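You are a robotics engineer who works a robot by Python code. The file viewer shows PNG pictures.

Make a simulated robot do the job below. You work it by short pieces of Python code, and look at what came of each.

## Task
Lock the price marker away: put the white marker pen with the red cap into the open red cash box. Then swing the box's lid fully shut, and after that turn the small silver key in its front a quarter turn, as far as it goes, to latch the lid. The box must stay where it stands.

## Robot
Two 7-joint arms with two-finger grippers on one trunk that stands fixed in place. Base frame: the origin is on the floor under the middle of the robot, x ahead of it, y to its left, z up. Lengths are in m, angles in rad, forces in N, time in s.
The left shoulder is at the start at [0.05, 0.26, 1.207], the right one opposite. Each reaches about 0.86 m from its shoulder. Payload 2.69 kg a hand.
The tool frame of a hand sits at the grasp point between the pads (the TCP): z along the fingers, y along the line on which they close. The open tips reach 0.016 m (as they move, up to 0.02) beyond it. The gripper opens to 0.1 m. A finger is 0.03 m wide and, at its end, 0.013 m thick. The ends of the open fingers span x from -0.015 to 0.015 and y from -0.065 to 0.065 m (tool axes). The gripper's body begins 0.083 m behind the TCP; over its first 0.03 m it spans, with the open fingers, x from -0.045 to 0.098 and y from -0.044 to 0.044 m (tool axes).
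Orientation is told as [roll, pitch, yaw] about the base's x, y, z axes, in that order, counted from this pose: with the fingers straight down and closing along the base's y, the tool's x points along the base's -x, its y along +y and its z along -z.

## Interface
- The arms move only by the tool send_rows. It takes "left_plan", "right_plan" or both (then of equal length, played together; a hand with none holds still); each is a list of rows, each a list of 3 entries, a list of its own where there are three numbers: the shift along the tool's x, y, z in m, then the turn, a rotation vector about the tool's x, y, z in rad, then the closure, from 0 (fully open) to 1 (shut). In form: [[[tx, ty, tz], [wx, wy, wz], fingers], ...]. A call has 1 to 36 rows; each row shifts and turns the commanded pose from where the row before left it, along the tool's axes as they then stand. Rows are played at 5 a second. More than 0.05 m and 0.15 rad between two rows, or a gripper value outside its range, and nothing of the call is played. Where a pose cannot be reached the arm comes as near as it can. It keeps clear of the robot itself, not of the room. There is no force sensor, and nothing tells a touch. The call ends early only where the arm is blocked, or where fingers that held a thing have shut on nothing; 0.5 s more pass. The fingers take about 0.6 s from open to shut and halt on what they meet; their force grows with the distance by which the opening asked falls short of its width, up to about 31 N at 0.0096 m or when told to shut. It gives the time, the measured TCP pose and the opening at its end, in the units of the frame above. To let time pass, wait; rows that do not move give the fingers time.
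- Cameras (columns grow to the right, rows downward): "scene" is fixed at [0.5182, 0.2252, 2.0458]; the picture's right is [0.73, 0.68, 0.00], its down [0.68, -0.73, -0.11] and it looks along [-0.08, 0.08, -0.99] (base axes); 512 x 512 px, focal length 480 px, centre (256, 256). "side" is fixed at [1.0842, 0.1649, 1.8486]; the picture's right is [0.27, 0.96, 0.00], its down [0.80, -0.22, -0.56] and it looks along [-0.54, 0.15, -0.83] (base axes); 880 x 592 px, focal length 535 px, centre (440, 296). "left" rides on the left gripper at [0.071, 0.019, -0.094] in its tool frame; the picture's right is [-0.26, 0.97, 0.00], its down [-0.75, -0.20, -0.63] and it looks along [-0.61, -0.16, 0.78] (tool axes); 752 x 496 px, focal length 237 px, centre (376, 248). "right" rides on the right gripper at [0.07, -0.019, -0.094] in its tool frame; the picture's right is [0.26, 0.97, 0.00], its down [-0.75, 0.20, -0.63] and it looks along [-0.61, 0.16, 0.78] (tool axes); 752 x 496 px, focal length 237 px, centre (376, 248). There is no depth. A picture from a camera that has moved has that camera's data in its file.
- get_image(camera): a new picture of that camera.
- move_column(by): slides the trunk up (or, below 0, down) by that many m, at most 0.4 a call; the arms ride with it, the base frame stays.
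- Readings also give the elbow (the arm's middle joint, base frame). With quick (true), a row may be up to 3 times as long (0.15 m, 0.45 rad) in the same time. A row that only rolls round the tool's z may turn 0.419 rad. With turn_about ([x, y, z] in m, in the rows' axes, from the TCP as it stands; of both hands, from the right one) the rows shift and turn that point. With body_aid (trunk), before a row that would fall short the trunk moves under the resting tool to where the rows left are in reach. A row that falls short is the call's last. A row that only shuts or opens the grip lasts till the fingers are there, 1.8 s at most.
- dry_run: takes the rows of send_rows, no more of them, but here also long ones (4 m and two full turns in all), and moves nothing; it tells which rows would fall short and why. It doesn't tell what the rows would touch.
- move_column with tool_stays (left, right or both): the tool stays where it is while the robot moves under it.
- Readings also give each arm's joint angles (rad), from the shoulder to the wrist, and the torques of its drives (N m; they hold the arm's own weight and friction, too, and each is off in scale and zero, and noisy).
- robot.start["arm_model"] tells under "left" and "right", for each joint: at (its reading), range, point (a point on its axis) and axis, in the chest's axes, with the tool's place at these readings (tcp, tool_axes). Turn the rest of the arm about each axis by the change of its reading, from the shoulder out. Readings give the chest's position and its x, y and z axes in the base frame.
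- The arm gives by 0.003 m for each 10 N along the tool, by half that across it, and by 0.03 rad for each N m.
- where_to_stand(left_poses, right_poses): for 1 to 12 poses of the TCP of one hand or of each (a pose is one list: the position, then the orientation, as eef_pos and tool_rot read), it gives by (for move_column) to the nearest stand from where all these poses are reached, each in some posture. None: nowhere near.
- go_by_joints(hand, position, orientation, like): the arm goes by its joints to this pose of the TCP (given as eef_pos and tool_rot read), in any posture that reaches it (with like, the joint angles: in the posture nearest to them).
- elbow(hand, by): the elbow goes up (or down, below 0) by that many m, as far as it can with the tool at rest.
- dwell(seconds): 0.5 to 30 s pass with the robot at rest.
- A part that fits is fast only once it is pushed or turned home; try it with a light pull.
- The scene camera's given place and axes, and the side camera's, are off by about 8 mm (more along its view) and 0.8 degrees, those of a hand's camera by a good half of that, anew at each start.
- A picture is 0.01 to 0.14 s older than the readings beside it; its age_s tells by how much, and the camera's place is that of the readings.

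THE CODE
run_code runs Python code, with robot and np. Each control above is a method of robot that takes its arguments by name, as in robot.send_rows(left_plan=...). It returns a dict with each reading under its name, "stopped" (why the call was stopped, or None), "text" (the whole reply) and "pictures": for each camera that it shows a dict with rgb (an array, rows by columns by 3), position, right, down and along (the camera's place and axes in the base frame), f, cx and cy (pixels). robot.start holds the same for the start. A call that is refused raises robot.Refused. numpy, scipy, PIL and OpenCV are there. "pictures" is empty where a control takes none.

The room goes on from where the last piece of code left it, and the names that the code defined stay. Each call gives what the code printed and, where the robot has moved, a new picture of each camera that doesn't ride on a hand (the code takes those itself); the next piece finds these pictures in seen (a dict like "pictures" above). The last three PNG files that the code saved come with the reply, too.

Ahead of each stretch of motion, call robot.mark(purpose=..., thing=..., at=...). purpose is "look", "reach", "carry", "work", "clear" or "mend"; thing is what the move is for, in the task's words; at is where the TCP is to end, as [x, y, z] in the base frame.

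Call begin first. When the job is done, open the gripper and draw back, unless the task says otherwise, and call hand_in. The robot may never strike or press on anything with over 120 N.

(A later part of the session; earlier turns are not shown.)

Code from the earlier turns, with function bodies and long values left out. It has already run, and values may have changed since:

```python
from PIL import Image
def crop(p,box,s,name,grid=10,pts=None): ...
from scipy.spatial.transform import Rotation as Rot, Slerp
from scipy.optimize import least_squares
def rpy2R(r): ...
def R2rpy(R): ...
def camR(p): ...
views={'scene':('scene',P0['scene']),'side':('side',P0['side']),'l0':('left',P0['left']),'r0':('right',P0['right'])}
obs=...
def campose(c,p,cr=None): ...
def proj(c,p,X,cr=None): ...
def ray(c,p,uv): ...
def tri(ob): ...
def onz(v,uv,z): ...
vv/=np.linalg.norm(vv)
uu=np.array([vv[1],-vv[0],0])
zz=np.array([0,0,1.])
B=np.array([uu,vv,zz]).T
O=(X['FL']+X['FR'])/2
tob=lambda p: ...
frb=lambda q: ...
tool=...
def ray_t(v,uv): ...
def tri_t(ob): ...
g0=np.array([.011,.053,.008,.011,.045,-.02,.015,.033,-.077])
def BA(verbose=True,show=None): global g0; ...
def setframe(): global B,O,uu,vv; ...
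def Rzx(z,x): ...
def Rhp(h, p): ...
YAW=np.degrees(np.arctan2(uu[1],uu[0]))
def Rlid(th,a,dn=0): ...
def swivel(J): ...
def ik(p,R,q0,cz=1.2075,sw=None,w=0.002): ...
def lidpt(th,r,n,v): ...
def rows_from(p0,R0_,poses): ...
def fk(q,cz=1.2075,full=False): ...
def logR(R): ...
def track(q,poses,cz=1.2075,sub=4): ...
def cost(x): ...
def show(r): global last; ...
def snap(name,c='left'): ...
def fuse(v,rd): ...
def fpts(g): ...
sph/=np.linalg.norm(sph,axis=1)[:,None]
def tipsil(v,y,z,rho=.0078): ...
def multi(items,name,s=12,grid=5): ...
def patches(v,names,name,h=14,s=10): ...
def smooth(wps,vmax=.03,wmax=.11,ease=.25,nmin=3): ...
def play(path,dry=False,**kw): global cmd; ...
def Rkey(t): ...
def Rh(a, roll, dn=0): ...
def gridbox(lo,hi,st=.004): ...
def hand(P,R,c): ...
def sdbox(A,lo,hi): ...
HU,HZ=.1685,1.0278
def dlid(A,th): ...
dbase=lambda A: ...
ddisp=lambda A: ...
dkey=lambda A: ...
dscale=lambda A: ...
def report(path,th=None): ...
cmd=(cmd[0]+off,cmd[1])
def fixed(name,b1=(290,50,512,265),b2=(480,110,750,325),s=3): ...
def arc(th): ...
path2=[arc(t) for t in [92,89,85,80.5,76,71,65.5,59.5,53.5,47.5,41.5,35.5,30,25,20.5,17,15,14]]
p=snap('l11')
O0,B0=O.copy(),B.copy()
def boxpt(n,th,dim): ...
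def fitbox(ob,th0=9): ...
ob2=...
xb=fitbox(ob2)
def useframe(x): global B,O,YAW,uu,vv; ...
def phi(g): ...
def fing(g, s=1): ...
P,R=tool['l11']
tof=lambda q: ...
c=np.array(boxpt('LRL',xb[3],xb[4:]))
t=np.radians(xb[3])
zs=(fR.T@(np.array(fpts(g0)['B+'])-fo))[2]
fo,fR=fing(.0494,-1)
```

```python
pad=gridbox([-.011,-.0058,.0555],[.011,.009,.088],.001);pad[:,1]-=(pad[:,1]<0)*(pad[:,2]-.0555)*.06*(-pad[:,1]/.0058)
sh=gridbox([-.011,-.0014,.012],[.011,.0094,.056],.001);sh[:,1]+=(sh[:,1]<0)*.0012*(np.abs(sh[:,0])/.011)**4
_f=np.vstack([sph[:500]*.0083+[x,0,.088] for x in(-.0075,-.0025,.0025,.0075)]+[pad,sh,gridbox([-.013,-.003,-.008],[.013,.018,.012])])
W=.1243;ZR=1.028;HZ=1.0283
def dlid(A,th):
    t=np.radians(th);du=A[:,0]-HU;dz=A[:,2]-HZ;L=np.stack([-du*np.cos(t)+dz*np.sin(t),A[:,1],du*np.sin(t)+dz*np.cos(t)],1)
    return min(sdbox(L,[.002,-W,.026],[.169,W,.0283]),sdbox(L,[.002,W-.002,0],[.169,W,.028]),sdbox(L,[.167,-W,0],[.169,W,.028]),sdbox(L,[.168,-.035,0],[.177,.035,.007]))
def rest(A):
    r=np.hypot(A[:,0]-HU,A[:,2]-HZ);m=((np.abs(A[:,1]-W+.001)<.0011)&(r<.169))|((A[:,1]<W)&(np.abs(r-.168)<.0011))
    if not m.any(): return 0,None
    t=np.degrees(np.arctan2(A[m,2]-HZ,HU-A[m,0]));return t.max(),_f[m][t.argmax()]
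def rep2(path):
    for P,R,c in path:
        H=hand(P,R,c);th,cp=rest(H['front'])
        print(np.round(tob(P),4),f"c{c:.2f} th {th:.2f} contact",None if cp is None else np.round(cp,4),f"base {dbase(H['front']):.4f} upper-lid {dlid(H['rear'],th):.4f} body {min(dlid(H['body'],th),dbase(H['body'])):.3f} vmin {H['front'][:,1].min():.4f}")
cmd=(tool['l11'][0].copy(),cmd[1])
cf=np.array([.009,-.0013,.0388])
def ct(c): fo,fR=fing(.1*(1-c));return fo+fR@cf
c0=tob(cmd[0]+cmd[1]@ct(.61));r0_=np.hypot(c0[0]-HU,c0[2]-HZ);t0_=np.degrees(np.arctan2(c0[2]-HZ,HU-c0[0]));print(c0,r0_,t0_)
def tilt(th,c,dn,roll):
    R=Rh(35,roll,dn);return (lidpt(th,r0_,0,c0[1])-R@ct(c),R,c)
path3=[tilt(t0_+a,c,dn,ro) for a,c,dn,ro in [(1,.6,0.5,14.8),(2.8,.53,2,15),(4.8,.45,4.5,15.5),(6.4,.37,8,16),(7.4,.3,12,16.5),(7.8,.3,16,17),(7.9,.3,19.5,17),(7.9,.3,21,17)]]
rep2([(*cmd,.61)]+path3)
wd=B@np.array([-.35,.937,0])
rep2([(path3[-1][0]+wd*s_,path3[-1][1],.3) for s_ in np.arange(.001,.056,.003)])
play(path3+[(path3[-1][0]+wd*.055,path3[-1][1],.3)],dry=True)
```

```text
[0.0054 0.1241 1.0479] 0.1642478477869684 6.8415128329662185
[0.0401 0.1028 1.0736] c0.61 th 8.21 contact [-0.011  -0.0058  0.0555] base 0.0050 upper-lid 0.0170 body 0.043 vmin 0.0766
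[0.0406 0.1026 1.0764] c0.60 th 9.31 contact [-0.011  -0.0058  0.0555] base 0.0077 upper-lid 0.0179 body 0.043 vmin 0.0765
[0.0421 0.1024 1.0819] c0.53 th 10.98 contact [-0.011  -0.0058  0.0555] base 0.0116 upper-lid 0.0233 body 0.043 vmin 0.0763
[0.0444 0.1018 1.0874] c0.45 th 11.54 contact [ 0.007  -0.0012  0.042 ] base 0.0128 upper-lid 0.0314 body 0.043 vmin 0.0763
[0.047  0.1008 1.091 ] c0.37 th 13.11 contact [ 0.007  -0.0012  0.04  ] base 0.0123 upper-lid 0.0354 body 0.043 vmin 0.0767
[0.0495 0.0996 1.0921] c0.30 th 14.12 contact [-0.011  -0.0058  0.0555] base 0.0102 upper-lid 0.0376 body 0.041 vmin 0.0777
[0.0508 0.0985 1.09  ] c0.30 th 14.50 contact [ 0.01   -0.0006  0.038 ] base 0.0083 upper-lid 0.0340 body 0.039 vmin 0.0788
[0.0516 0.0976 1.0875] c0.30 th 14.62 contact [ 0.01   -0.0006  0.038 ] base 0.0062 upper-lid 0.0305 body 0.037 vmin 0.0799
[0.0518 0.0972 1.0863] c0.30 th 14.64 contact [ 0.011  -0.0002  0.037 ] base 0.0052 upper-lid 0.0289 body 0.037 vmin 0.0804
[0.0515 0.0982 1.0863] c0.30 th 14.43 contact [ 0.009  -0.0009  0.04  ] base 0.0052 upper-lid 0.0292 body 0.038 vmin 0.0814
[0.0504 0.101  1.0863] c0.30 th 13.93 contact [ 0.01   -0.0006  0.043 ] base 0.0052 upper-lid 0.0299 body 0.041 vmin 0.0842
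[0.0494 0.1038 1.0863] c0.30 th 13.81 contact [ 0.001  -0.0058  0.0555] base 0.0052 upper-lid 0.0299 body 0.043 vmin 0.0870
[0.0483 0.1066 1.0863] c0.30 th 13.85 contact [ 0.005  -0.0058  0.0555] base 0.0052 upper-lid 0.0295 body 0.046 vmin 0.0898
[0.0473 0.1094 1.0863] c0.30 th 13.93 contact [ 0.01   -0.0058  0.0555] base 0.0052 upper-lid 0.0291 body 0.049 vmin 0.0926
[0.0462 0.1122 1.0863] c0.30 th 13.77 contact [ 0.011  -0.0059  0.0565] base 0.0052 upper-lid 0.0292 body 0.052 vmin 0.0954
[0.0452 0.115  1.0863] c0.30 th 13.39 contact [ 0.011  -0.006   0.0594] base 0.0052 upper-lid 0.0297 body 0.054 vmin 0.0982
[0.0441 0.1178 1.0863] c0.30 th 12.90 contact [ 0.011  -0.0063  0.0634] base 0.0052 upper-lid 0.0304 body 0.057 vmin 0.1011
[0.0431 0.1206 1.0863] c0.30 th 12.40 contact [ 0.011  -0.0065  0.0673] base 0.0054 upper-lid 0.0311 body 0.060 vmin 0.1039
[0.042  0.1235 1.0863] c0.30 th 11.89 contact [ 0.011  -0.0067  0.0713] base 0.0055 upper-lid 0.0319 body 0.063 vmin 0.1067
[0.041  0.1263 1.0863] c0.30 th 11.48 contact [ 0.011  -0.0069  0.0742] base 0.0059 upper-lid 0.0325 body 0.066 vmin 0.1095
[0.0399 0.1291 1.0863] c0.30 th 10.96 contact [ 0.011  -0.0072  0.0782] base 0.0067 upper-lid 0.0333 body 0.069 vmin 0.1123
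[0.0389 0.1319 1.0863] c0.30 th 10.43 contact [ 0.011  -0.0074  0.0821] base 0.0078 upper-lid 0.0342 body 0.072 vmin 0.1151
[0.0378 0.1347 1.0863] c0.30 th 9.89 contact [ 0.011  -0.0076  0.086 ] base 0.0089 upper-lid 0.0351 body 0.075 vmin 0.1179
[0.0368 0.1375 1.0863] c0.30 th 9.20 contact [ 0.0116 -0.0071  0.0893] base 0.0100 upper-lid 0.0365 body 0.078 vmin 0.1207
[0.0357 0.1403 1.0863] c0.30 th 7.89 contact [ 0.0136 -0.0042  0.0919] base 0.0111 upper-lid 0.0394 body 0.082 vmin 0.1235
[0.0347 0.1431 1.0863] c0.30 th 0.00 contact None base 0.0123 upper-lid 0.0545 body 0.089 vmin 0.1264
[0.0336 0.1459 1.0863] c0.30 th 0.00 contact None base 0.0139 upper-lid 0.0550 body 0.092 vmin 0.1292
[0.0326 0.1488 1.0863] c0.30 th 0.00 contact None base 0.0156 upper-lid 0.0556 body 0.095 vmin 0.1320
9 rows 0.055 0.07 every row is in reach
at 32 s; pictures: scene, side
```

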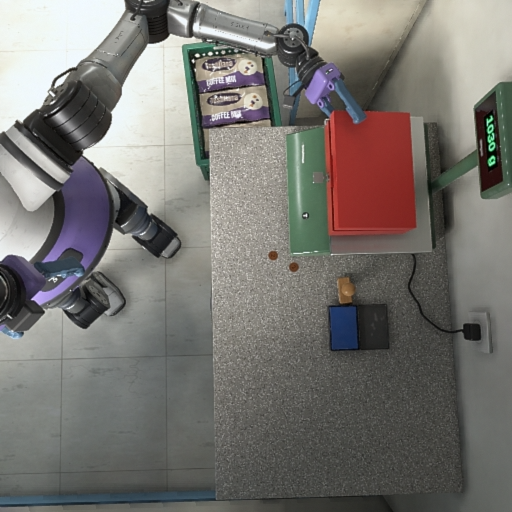

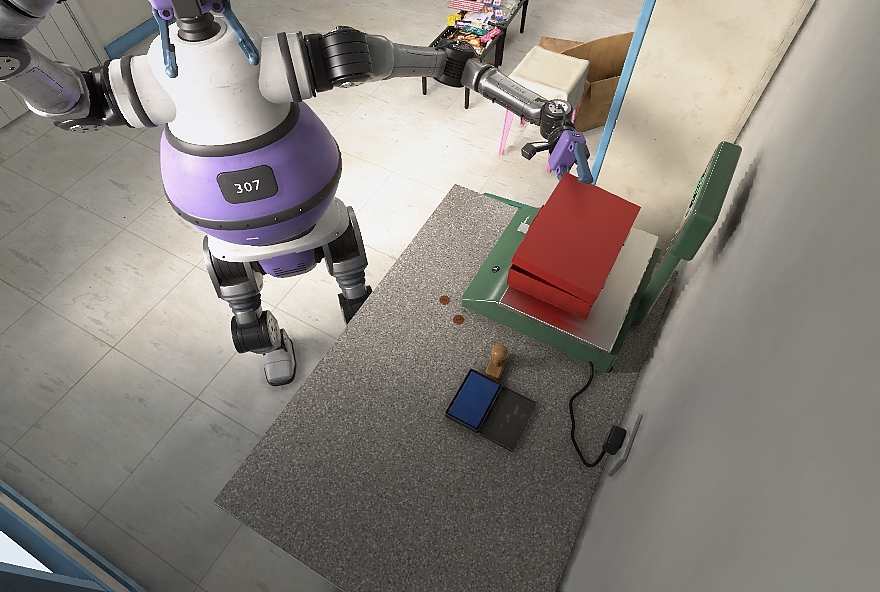

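```python
path3=[tilt(t0_+a,c,dn,ro) for a,c,dn,ro in [(1,.6,0.7,14.8),(2.8,.53,2.7,15.2),(4.8,.44,6,15.8),(6.5,.35,10,16.4),(7.8,.26,14,17),(8.6,.2,18,17.5),(8.9,.2,21,17.8),(9.0,.2,22,18)]]
rep2(path3)
robot.mark(purpose='work',thing="the cash box's lid",at=[float(a) for a in path3[-1][0]])
play(path3)
p=snap('l12');fuse('l12',last);print(tob(tool['l12'][0]),tob(cmd[0]));Image.fromarray(p['rgb']).save('a.png');fixed('b.png')
crop(p,(420,170,570,320),6,'c.png')
```

```text
[0.0406 0.1026 1.0763] c0.60 th 9.29 contact [-0.011  -0.0058  0.0555] base 0.0077 upper-lid 0.0178 body 0.043 vmin 0.0765
[0.0424 0.1022 1.0814] c0.53 th 10.87 contact [-0.011  -0.0058  0.0555] base 0.0109 upper-lid 0.0230 body 0.043 vmin 0.0763
[0.045  0.1014 1.0865] c0.44 th 11.52 contact [ 0.007  -0.0012  0.04  ] base 0.0113 upper-lid 0.0309 body 0.043 vmin 0.0764
[0.0479 0.1003 1.0901] c0.35 th 13.51 contact [-0.011  -0.0058  0.0555] base 0.0104 upper-lid 0.0345 body 0.042 vmin 0.0771
[0.0508 0.099  1.0923] c0.26 th 14.49 contact [ 0.01   -0.0006  0.038 ] base 0.0088 upper-lid 0.0388 body 0.040 vmin 0.0784
[0.0531 0.0978 1.0924] c0.20 th 15.32 contact [ 0.01   -0.0006  0.038 ] base 0.0069 upper-lid 0.0397 body 0.038 vmin 0.0800
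[0.054  0.0971 1.0907] c0.20 th 15.64 contact [ 0.01   -0.0006  0.038 ] base 0.0058 upper-lid 0.0367 body 0.037 vmin 0.0810
[0.0543 0.097  1.0901] c0.20 th 15.75 contact [ 0.01   -0.0006  0.038 ] base 0.0054 upper-lid 0.0357 body 0.036 vmin 0.0814
8 rows 0.006 0.071 every row is in reach
stopped None t 34.4
left_eef_pos [0.4139, 0.6592, 1.0899]
left_tool_rot [-1.171, 0.291, 1.504]
left_finger_gap 0.0799
left_joint angles [1.759, 2.004, -1.782, 1.651, -0.719, 0.623, -2.304]
left_joint torques [1.9, -4.78, 9.38, 0.65, 0.83, -0.55, 0.11]
left_elbow [-0.0668, 0.5665, 1.1788]
chest position [-0.0005, -0.0005, 1.2062]
right_eef_pos [0.3057, 0.0444, 1.3987]
box frame [0.0549 0.0977 1.0899] | extra [("left joints allow a turn about the tool's z of", [0.873, -6.283])]
cmd [0.4139 0.6583 1.0901] [-1.1691  0.2906  1.513 ]
l12 spread [[0.5, -0.0, -0.2], [-0.6, -0.9, -0.0], [0.0, 0.9, 0.2]] [0.0025, 0.0013, 0.0016]
[0.0546 0.0981 1.0901] [0.0543 0.097  1.0901]
at 34 s; pictures: scene, side, a.png, b.png, c.png
```

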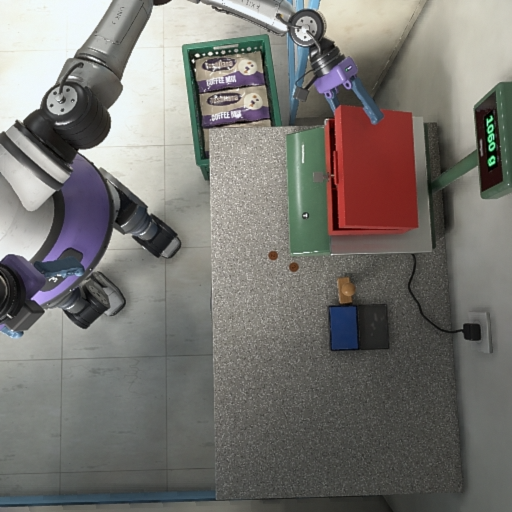

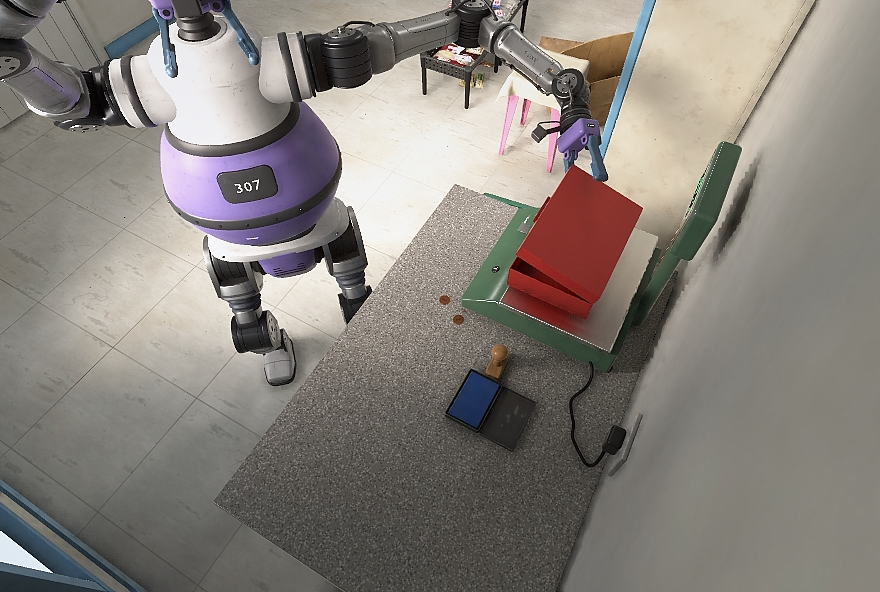

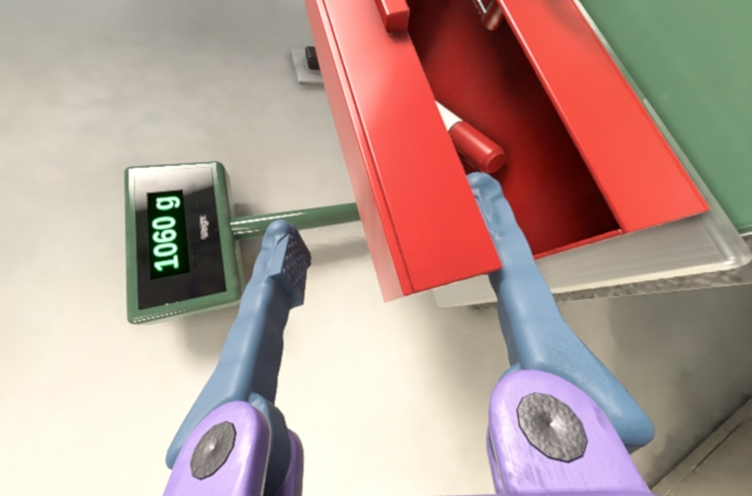

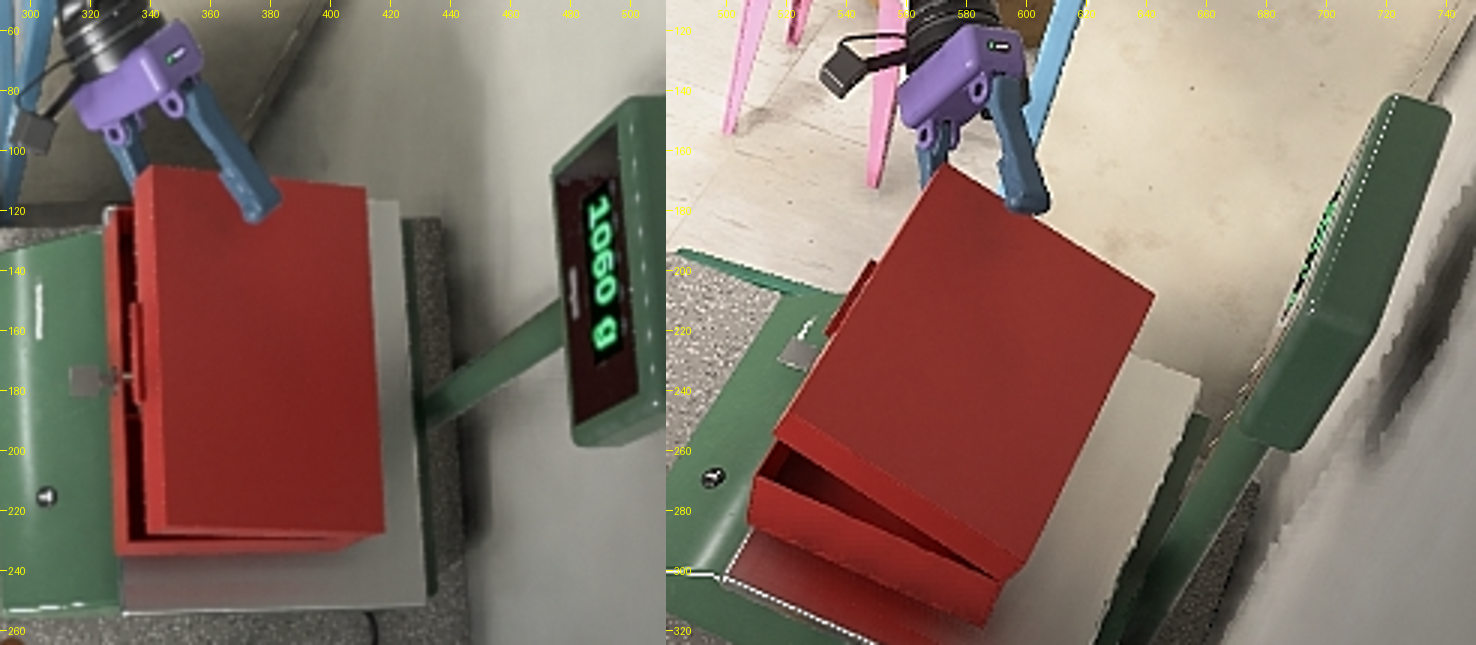

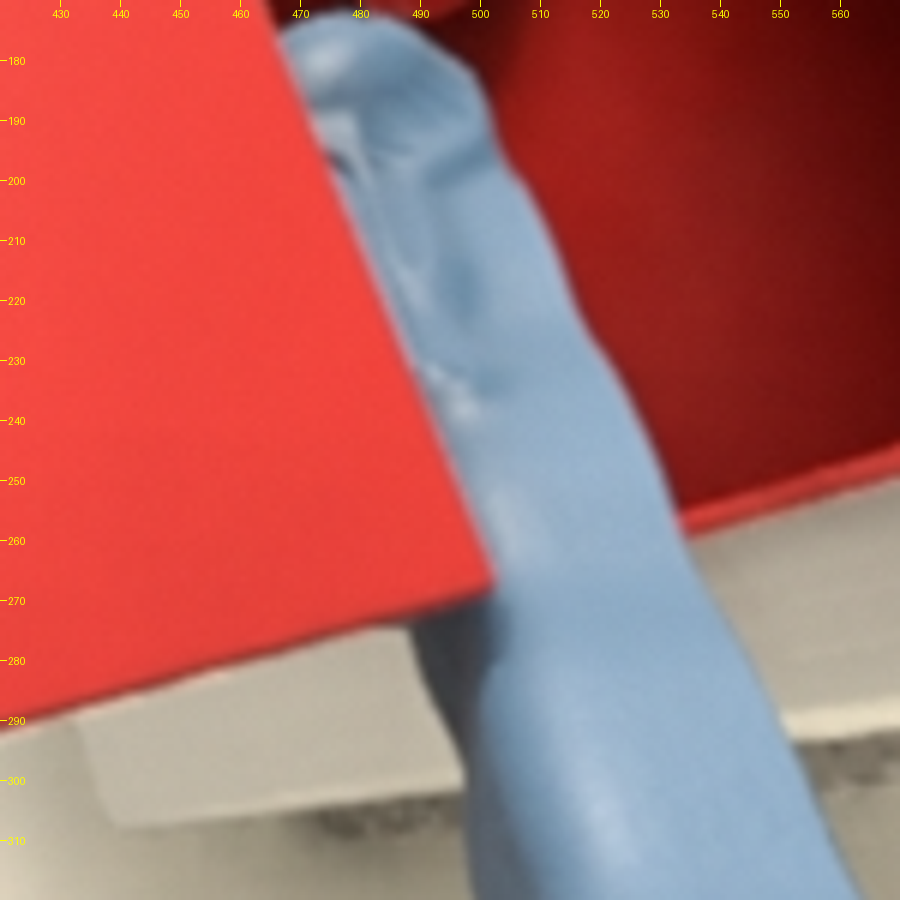

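```python
snap('scene3','scene');snap('side3','side')
ob3=dict(l12=dict(LRL=(502.7,267.7),LTL=(403,295),FL=(622,232.5),FLb=(710,210.5)),
scene3=dict(LTL=(340,105),LBL=(411.5,112.3),LBR=(418,227.2),LTR=(345,225),FRb=(328.5,235)),
side3=dict(LTL=(573,164),LBL=(643.2,208),LBR=(600,297),LTR=(521,246.5),FRb=(507,284.5),BRb=(586.3,319.3)))
xb=fitbox(ob3,15);useframe(xb)
P,R=tool['l12'];fo,fR=fing(.0799)
c=np.array(boxpt('LRL',xb[3],xb[4:]));t=np.radians(xb[3]);print('tcp',tob(P),'corner',c)
for s_ in (0,.005,.01,.015,.02,.025,.03,.035): print(s_,tof(c+s_*np.array([np.cos(t),0,-np.sin(t)])))
cmd=(P.copy(),cmd[1]);wd=B@np.array([-.35,.937,0])
rep2([(cmd[0]+wd*s_,cmd[1],.2) for s_ in np.arange(0,.02,.0015)])
```

```text
du,dv,yaw,th,dims [-0.0035  0.0109 -0.006  15.3396  0.1242  0.0282  1.0297  0.9736  0.1687] rms 1.0360013762404512
tcp [0.0539 0.0972 1.0901] corner [0.0058 0.1242 1.0746]
0 [ 0.0127 -0.0003  0.0363]
0.005 [ 0.0089 -0.0018  0.0391]
0.01 [ 0.0051 -0.0034  0.042 ]
0.015 [ 0.0012 -0.0049  0.0448]
0.02 [-0.0026 -0.0064  0.0476]
0.025 [-0.0064 -0.008   0.0504]
0.03 [-0.0102 -0.0095  0.0532]
0.035 [-0.0141 -0.0111  0.0561]
[0.0539 0.0972 1.0901] c0.20 th 15.71 contact [ 0.01   -0.0006  0.038 ] base 0.0054 upper-lid 0.0357 body 0.037 vmin 0.0815
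[0.0533 0.0986 1.0901] c0.20 th 15.40 contact [ 0.01   -0.0006  0.04  ] base 0.0054 upper-lid 0.0361 body 0.038 vmin 0.0829
[0.0528 0.1    1.0901] c0.20 th 15.12 contact [ 0.011  -0.0002  0.041 ] base 0.0054 upper-lid 0.0365 body 0.040 vmin 0.0843
[0.0523 0.1014 1.0901] c0.20 th 14.81 contact [ 0.011  -0.0002  0.043 ] base 0.0054 upper-lid 0.0369 body 0.041 vmin 0.0857
[0.0518 0.1028 1.0901] c0.20 th 14.49 contact [ 0.011  -0.0002  0.045 ] base 0.0054 upper-lid 0.0374 body 0.043 vmin 0.0872
[0.0512 0.1042 1.0901] c0.20 th 14.47 contact [ 0.002  -0.0058  0.0555] base 0.0054 upper-lid 0.0373 body 0.044 vmin 0.0886
[0.0507 0.1057 1.0901] c0.20 th 14.49 contact [ 0.004  -0.0058  0.0555] base 0.0054 upper-lid 0.0371 body 0.045 vmin 0.0900
[0.0502 0.1071 1.0901] c0.20 th 14.52 contact [ 0.006  -0.0058  0.0555] base 0.0054 upper-lid 0.0369 body 0.047 vmin 0.0914
[0.0497 0.1085 1.0901] c0.20 th 14.54 contact [ 0.008  -0.0058  0.0555] base 0.0054 upper-lid 0.0367 body 0.048 vmin 0.0928
[0.0491 0.1099 1.0901] c0.20 th 14.60 contact [ 0.011  -0.0058  0.0555] base 0.0054 upper-lid 0.0365 body 0.049 vmin 0.0942
[0.0486 0.1113 1.0901] c0.20 th 14.56 contact [ 0.011  -0.0058  0.0555] base 0.0054 upper-lid 0.0365 body 0.051 vmin 0.0956
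[0.0481 0.1127 1.0901] c0.20 th 14.39 contact [ 0.011  -0.0059  0.0565] base 0.0054 upper-lid 0.0366 body 0.052 vmin 0.0970
[0.0476 0.1141 1.0901] c0.20 th 14.10 contact [ 0.011  -0.006   0.0585] base 0.0054 upper-lid 0.0371 body 0.054 vmin 0.0984
[0.047  0.1155 1.0901] c0.20 th 13.81 contact [ 0.011  -0.0061  0.0604] base 0.0054 upper-lid 0.0375 body 0.055 vmin 0.0998
at 34 s; pictures: none, as the robot has not moved
```

```python
robot.mark(purpose='work',thing="the cash box's lid",at=[float(a) for a in cmd[0]+wd*.052-zz*.015])
play([(cmd[0]+wd*s_,cmd[1],.2) for s_ in (.002,.0055,.009,.012)])
p=snap('l13');fuse('l13',last);print(tob(tool['l13'][0]),tob(cmd[0]));fixed('b.png')
def overlay(v,th,name,names=('FL','FLb','LRL','LTL','FR','FRb','LTR','LRR','kOL','kOR','kIL','kIR'),box=(0,0,752,496),s=2):
    pts_=[proj(*views[v],frb(boxpt(n,th,xb[4:]))) for n in names];print({n:np.round(a,1).tolist() for n,a in zip(names,pts_)})
    crop(views[v][1],box,s,name,grid=50 if s<3 else 10,pts=pts_)
overlay('l13',14.4,'a.png')
```

```text
4 rows 0.004 0.0 every row is in reach
stopped None t 35.4
left_eef_pos [0.4039, 0.664, 1.0891]
left_tool_rot [-1.172, 0.295, 1.505]
left_finger_gap 0.0799
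left_joint angles [1.77, 2.028, -1.785, 1.648, -0.707, 0.644, -2.325]
left_joint torques [1.75, -3.08, 9.3, 0.63, 0.76, -0.69, 0.0]
left_elbow [-0.0744, 0.5663, 1.179]
chest position [-0.0002, -0.0005, 1.2062]
right_eef_pos [0.3061, 0.0443, 1.3986]
box frame [0.0505 0.1073 1.0891] | extra [("left joints allow a turn about the tool's z of", [0.873, -6.283])]
cmd [0.4025 0.6643 1.0901] [-1.1691  0.2906  1.513 ]
l13 spread [[0.7, 0.4, -0.6], [0.1, -0.5, 0.0], [-0.8, 0.1, 0.6]] [0.0024, 0.0024, 0.0007]
[0.0497 0.1075 1.0897] [0.0497 0.1085 1.0901]
{'FL': [592.9, 211.4], 'FLb': [678.1, 192.7], 'LRL': [486.0, 238.2], 'LTL': [396.8, 262.6], 'FR': [388.0, -175.6], 'FRb': [466.2, -142.3], 'LTR': [261.5, -182.2], 'LRR': [313.9, -187.6], 'kOL': [587.1, -143.2], 'kOR': [555.7, -180.6], 'kIL': [531.9, -50.3], 'kIR': [509.2, -85.5]}
at 35 s; pictures: scene, side, b.png, a.png
```

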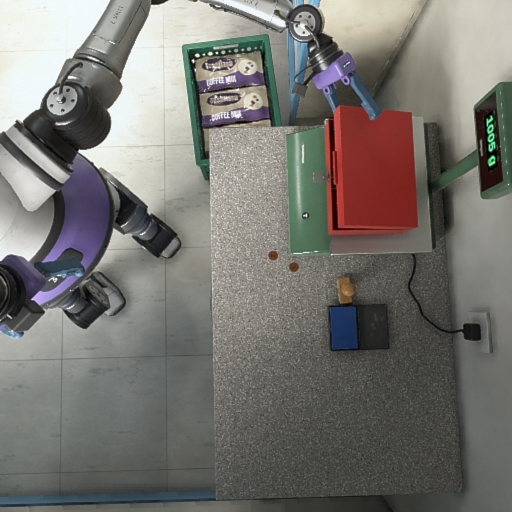

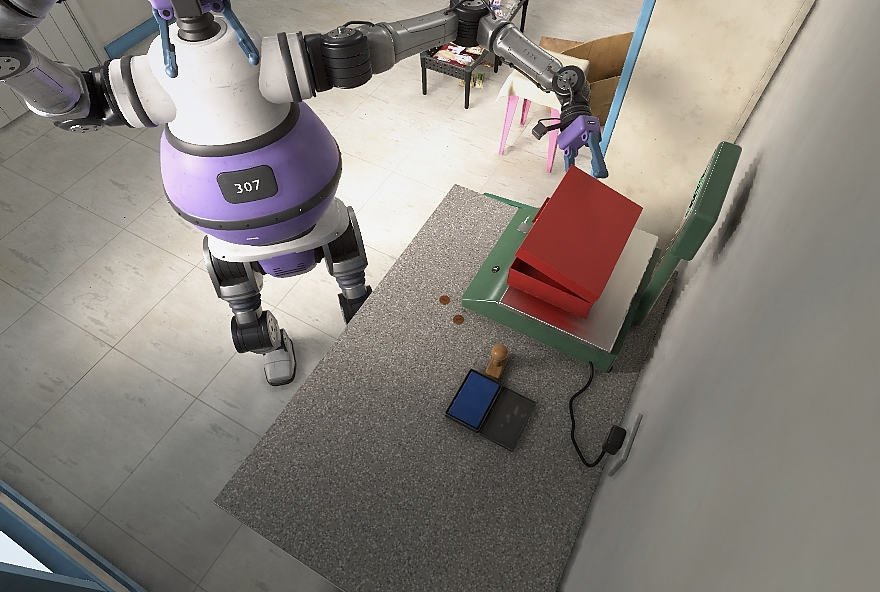

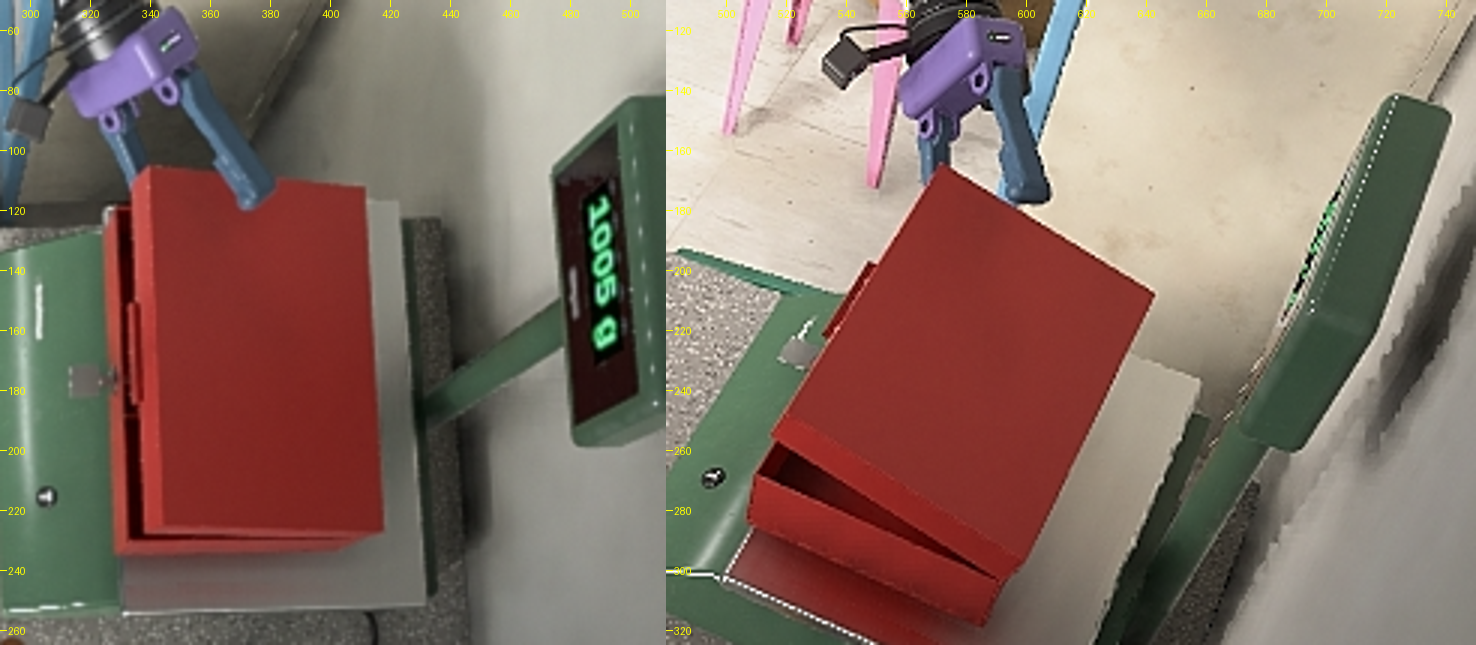

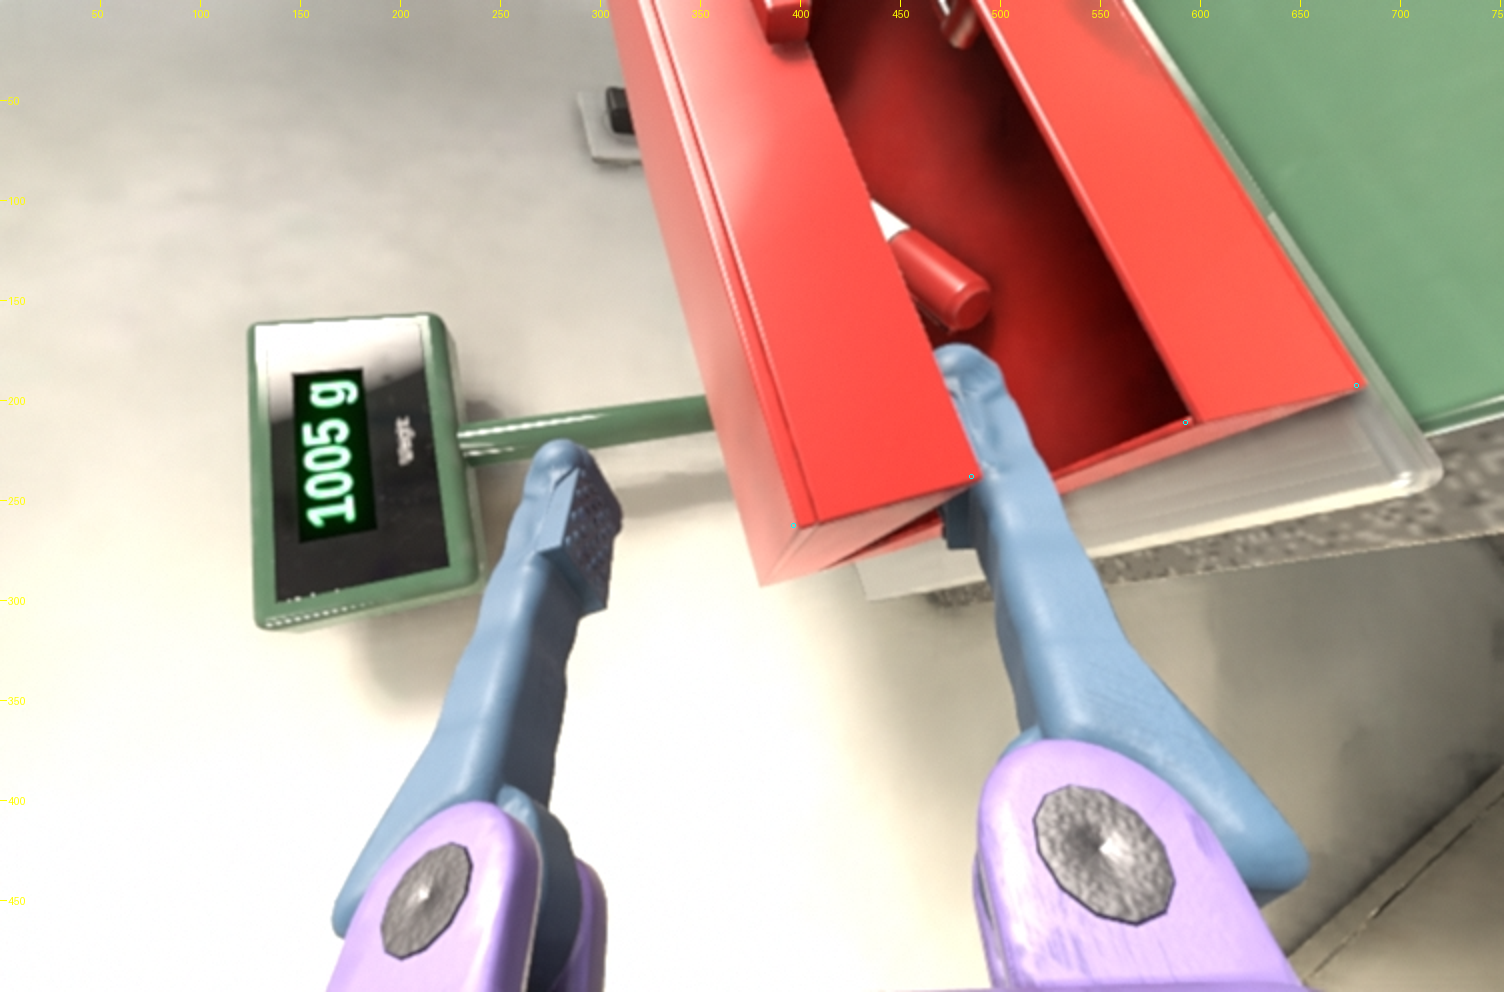

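```python
def lowest(s_,m=.003):
    A=hand(cmd[0]+wd*s_,cmd[1],.2)['front']
    for dz in np.arange(0,.03,.0005):
        if dbase(A-[0,0,dz+.0005])<m: break
    return dz
pl=[(s_,lowest(s_)) for s_ in np.arange(0,.04,.002)];print(np.array(pl).T)
path4=[(cmd[0]+wd*s_-zz*dz,cmd[1],.2) for s_,dz in [(.003,.0003),(.008,.001),(.014,.002),(.020,.0037),(.025,.0058),(.029,.008),(.032,.0102),(.0345,.013),(.0365,.017),(.038,.022)]]
rep2(path4)
ok=min(dbase(hand(*w)['front']) for w in path4)>.0025
if ok:
    play(path4)
    p=snap('l14');fuse('l14',last);print(tob(tool['l14'][0]),tob(cmd[0]));fixed('b.png');overlay('l14',0,'a.png')
```

```text
[[0.     0.002  0.004  0.006  0.008  0.01   0.012  0.014  0.016  0.018  0.02   0.022  0.024  0.026  0.028  0.03   0.032  0.034  0.036  0.038 ]
 [0.002  0.002  0.002  0.002  0.002  0.002  0.002  0.002  0.0025 0.0025 0.0035 0.0045 0.005  0.006  0.007  0.0075 0.0085 0.0105 0.014  0.0295]]
[0.0486 0.1113 1.0898] c0.20 th 14.45 contact [ 0.011  -0.0058  0.0555] base 0.0051 upper-lid 0.0364 body 0.051 vmin 0.0956
[0.0469 0.116  1.0891] c0.20 th 13.32 contact [ 0.011  -0.0062  0.0614] base 0.0044 upper-lid 0.0374 body 0.055 vmin 0.1003
[0.0448 0.1216 1.0881] c0.20 th 11.77 contact [ 0.011  -0.0066  0.0693] base 0.0034 upper-lid 0.0389 body 0.061 vmin 0.1059
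[0.0427 0.1272 1.0864] c0.20 th 10.04 contact [ 0.011  -0.007   0.0762] base 0.0029 upper-lid 0.0401 body 0.067 vmin 0.1115
[0.0409 0.1319 1.0843] c0.20 th 8.14 contact [ 0.011  -0.0075  0.0831] base 0.0030 upper-lid 0.0413 body 0.071 vmin 0.1162
[0.0395 0.1356 1.0821] c0.20 th 6.48 contact [ 0.011  -0.0077  0.088 ] base 0.0025 upper-lid 0.0421 body 0.075 vmin 0.1199
[0.0385 0.1384 1.0799] c0.20 th 4.67 contact [ 0.0126 -0.006   0.0907] base 0.0019 upper-lid 0.0434 body 0.078 vmin 0.1228
[0.0376 0.1408 1.0771] c0.20 th 0.00 contact None base 0.0020 upper-lid 0.0490 body 0.083 vmin 0.1251
[0.0369 0.1427 1.0731] c0.20 th 0.00 contact None base 0.0028 upper-lid 0.0453 body 0.084 vmin 0.1270
[0.0364 0.1441 1.0681] c0.20 th 0.00 contact None base 0.0041 upper-lid 0.0407 body 0.083 vmin 0.1284
at 35 s; pictures: none, as the robot has not moved
```

```python
path4=[(cmd[0]+wd*s_-zz*dz,cmd[1],.2) for s_,dz in [(.003,.0002),(.008,.0006),(.014,.0014),(.020,.003),(.025,.005),(.029,.0068),(.0325,.0087),(.0355,.0115),(.038,.016),(.0395,.022)]]
rep2(path4)
play(path4)
p=snap('l14');fuse('l14',last);print(tob(tool['l14'][0]),tob(cmd[0]));fixed('b.png');overlay('l14',0,'a.png')
snap('scene4','scene');snap('side4','side')
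multi([(views['scene4'][1],(305,100,430,245)),(views['side4'][1],(495,165,650,325))],'c.png',s=6,grid=10)
```

```text
[0.0486 0.1113 1.0899] c0.20 th 14.49 contact [ 0.011  -0.0058  0.0555] base 0.0052 upper-lid 0.0364 body 0.051 vmin 0.0956
[0.0469 0.116  1.0895] c0.20 th 13.46 contact [ 0.011  -0.0062  0.0614] base 0.0048 upper-lid 0.0375 body 0.055 vmin 0.1003
[0.0448 0.1216 1.0887] c0.20 th 11.98 contact [ 0.011  -0.0066  0.0693] base 0.0040 upper-lid 0.0391 body 0.061 vmin 0.1059
[0.0427 0.1272 1.0871] c0.20 th 10.30 contact [ 0.011  -0.007   0.0762] base 0.0035 upper-lid 0.0403 body 0.067 vmin 0.1115
[0.0409 0.1319 1.0851] c0.20 th 8.44 contact [ 0.011  -0.0075  0.0831] base 0.0037 upper-lid 0.0415 body 0.072 vmin 0.1162
[0.0395 0.1356 1.0833] c0.20 th 6.93 contact [ 0.011  -0.0077  0.088 ] base 0.0036 upper-lid 0.0425 body 0.075 vmin 0.1199
[0.0383 0.1389 1.0814] c0.20 th 4.90 contact [ 0.0125 -0.0055  0.0917] base 0.0034 upper-lid 0.0445 body 0.079 vmin 0.1232
[0.0372 0.1417 1.0786] c0.20 th 0.00 contact None base 0.0037 upper-lid 0.0506 body 0.085 vmin 0.1260
[0.0364 0.1441 1.0741] c0.20 th 0.00 contact None base 0.0043 upper-lid 0.0466 body 0.085 vmin 0.1284
[0.0358 0.1455 1.0681] c0.20 th 0.00 contact None base 0.0055 upper-lid 0.0411 body 0.085 vmin 0.1298
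10 rows 0.006 0.0 every row is in reach
stopped None t 37.7
left_eef_pos [0.3665, 0.6825, 1.0688]
left_tool_rot [-1.173, 0.292, 1.505]
left_finger_gap 0.0799
left_joint angles [1.848, 2.11, -1.857, 1.613, -0.688, 0.728, -2.428]
left_joint torques [0.3, -4.88, 8.32, 1.2, 0.84, -0.35, 0.03]
left_elbow [-0.0966, 0.5555, 1.1572]
chest position [0.0007, 0.0006, 1.2088]
right_eef_pos [0.3058, 0.0443, 1.3986]
box frame [0.0368 0.1467 1.0688] | extra [("left joints allow a turn about the tool's z of", [0.698, -6.283])]
cmd [0.3667 0.681  1.0681] [-1.1691  0.2906  1.513 ]
l14 spread [[0.2, 0.3, 0.4], [0.8, -0.4, 0.3], [-1.0, 0.1, -0.7]] [0.0032, 0.0016, 0.0033]
[0.0364 0.1465 1.0684] [0.0358 0.1455 1.0681]
{'FL': [475.9, 145.0], 'FLb': [569.2, 139.0], 'LRL': [475.6, 144.8], 'LTL': [413.6, 148.8], 'FR': [332.7, -181.1], 'FRb': [410.3, -150.1], 'LTR': [285.7, -200.4], 'LRR': [332.3, -181.8], 'kOL': [469.1, -157.0], 'kOR': [448.4, -188.3], 'kIL': [441.3, -73.2], 'kIR': [425.3, -103.2]}
at 38 s; pictures: scene, side, b.png, a.png, c.png
```

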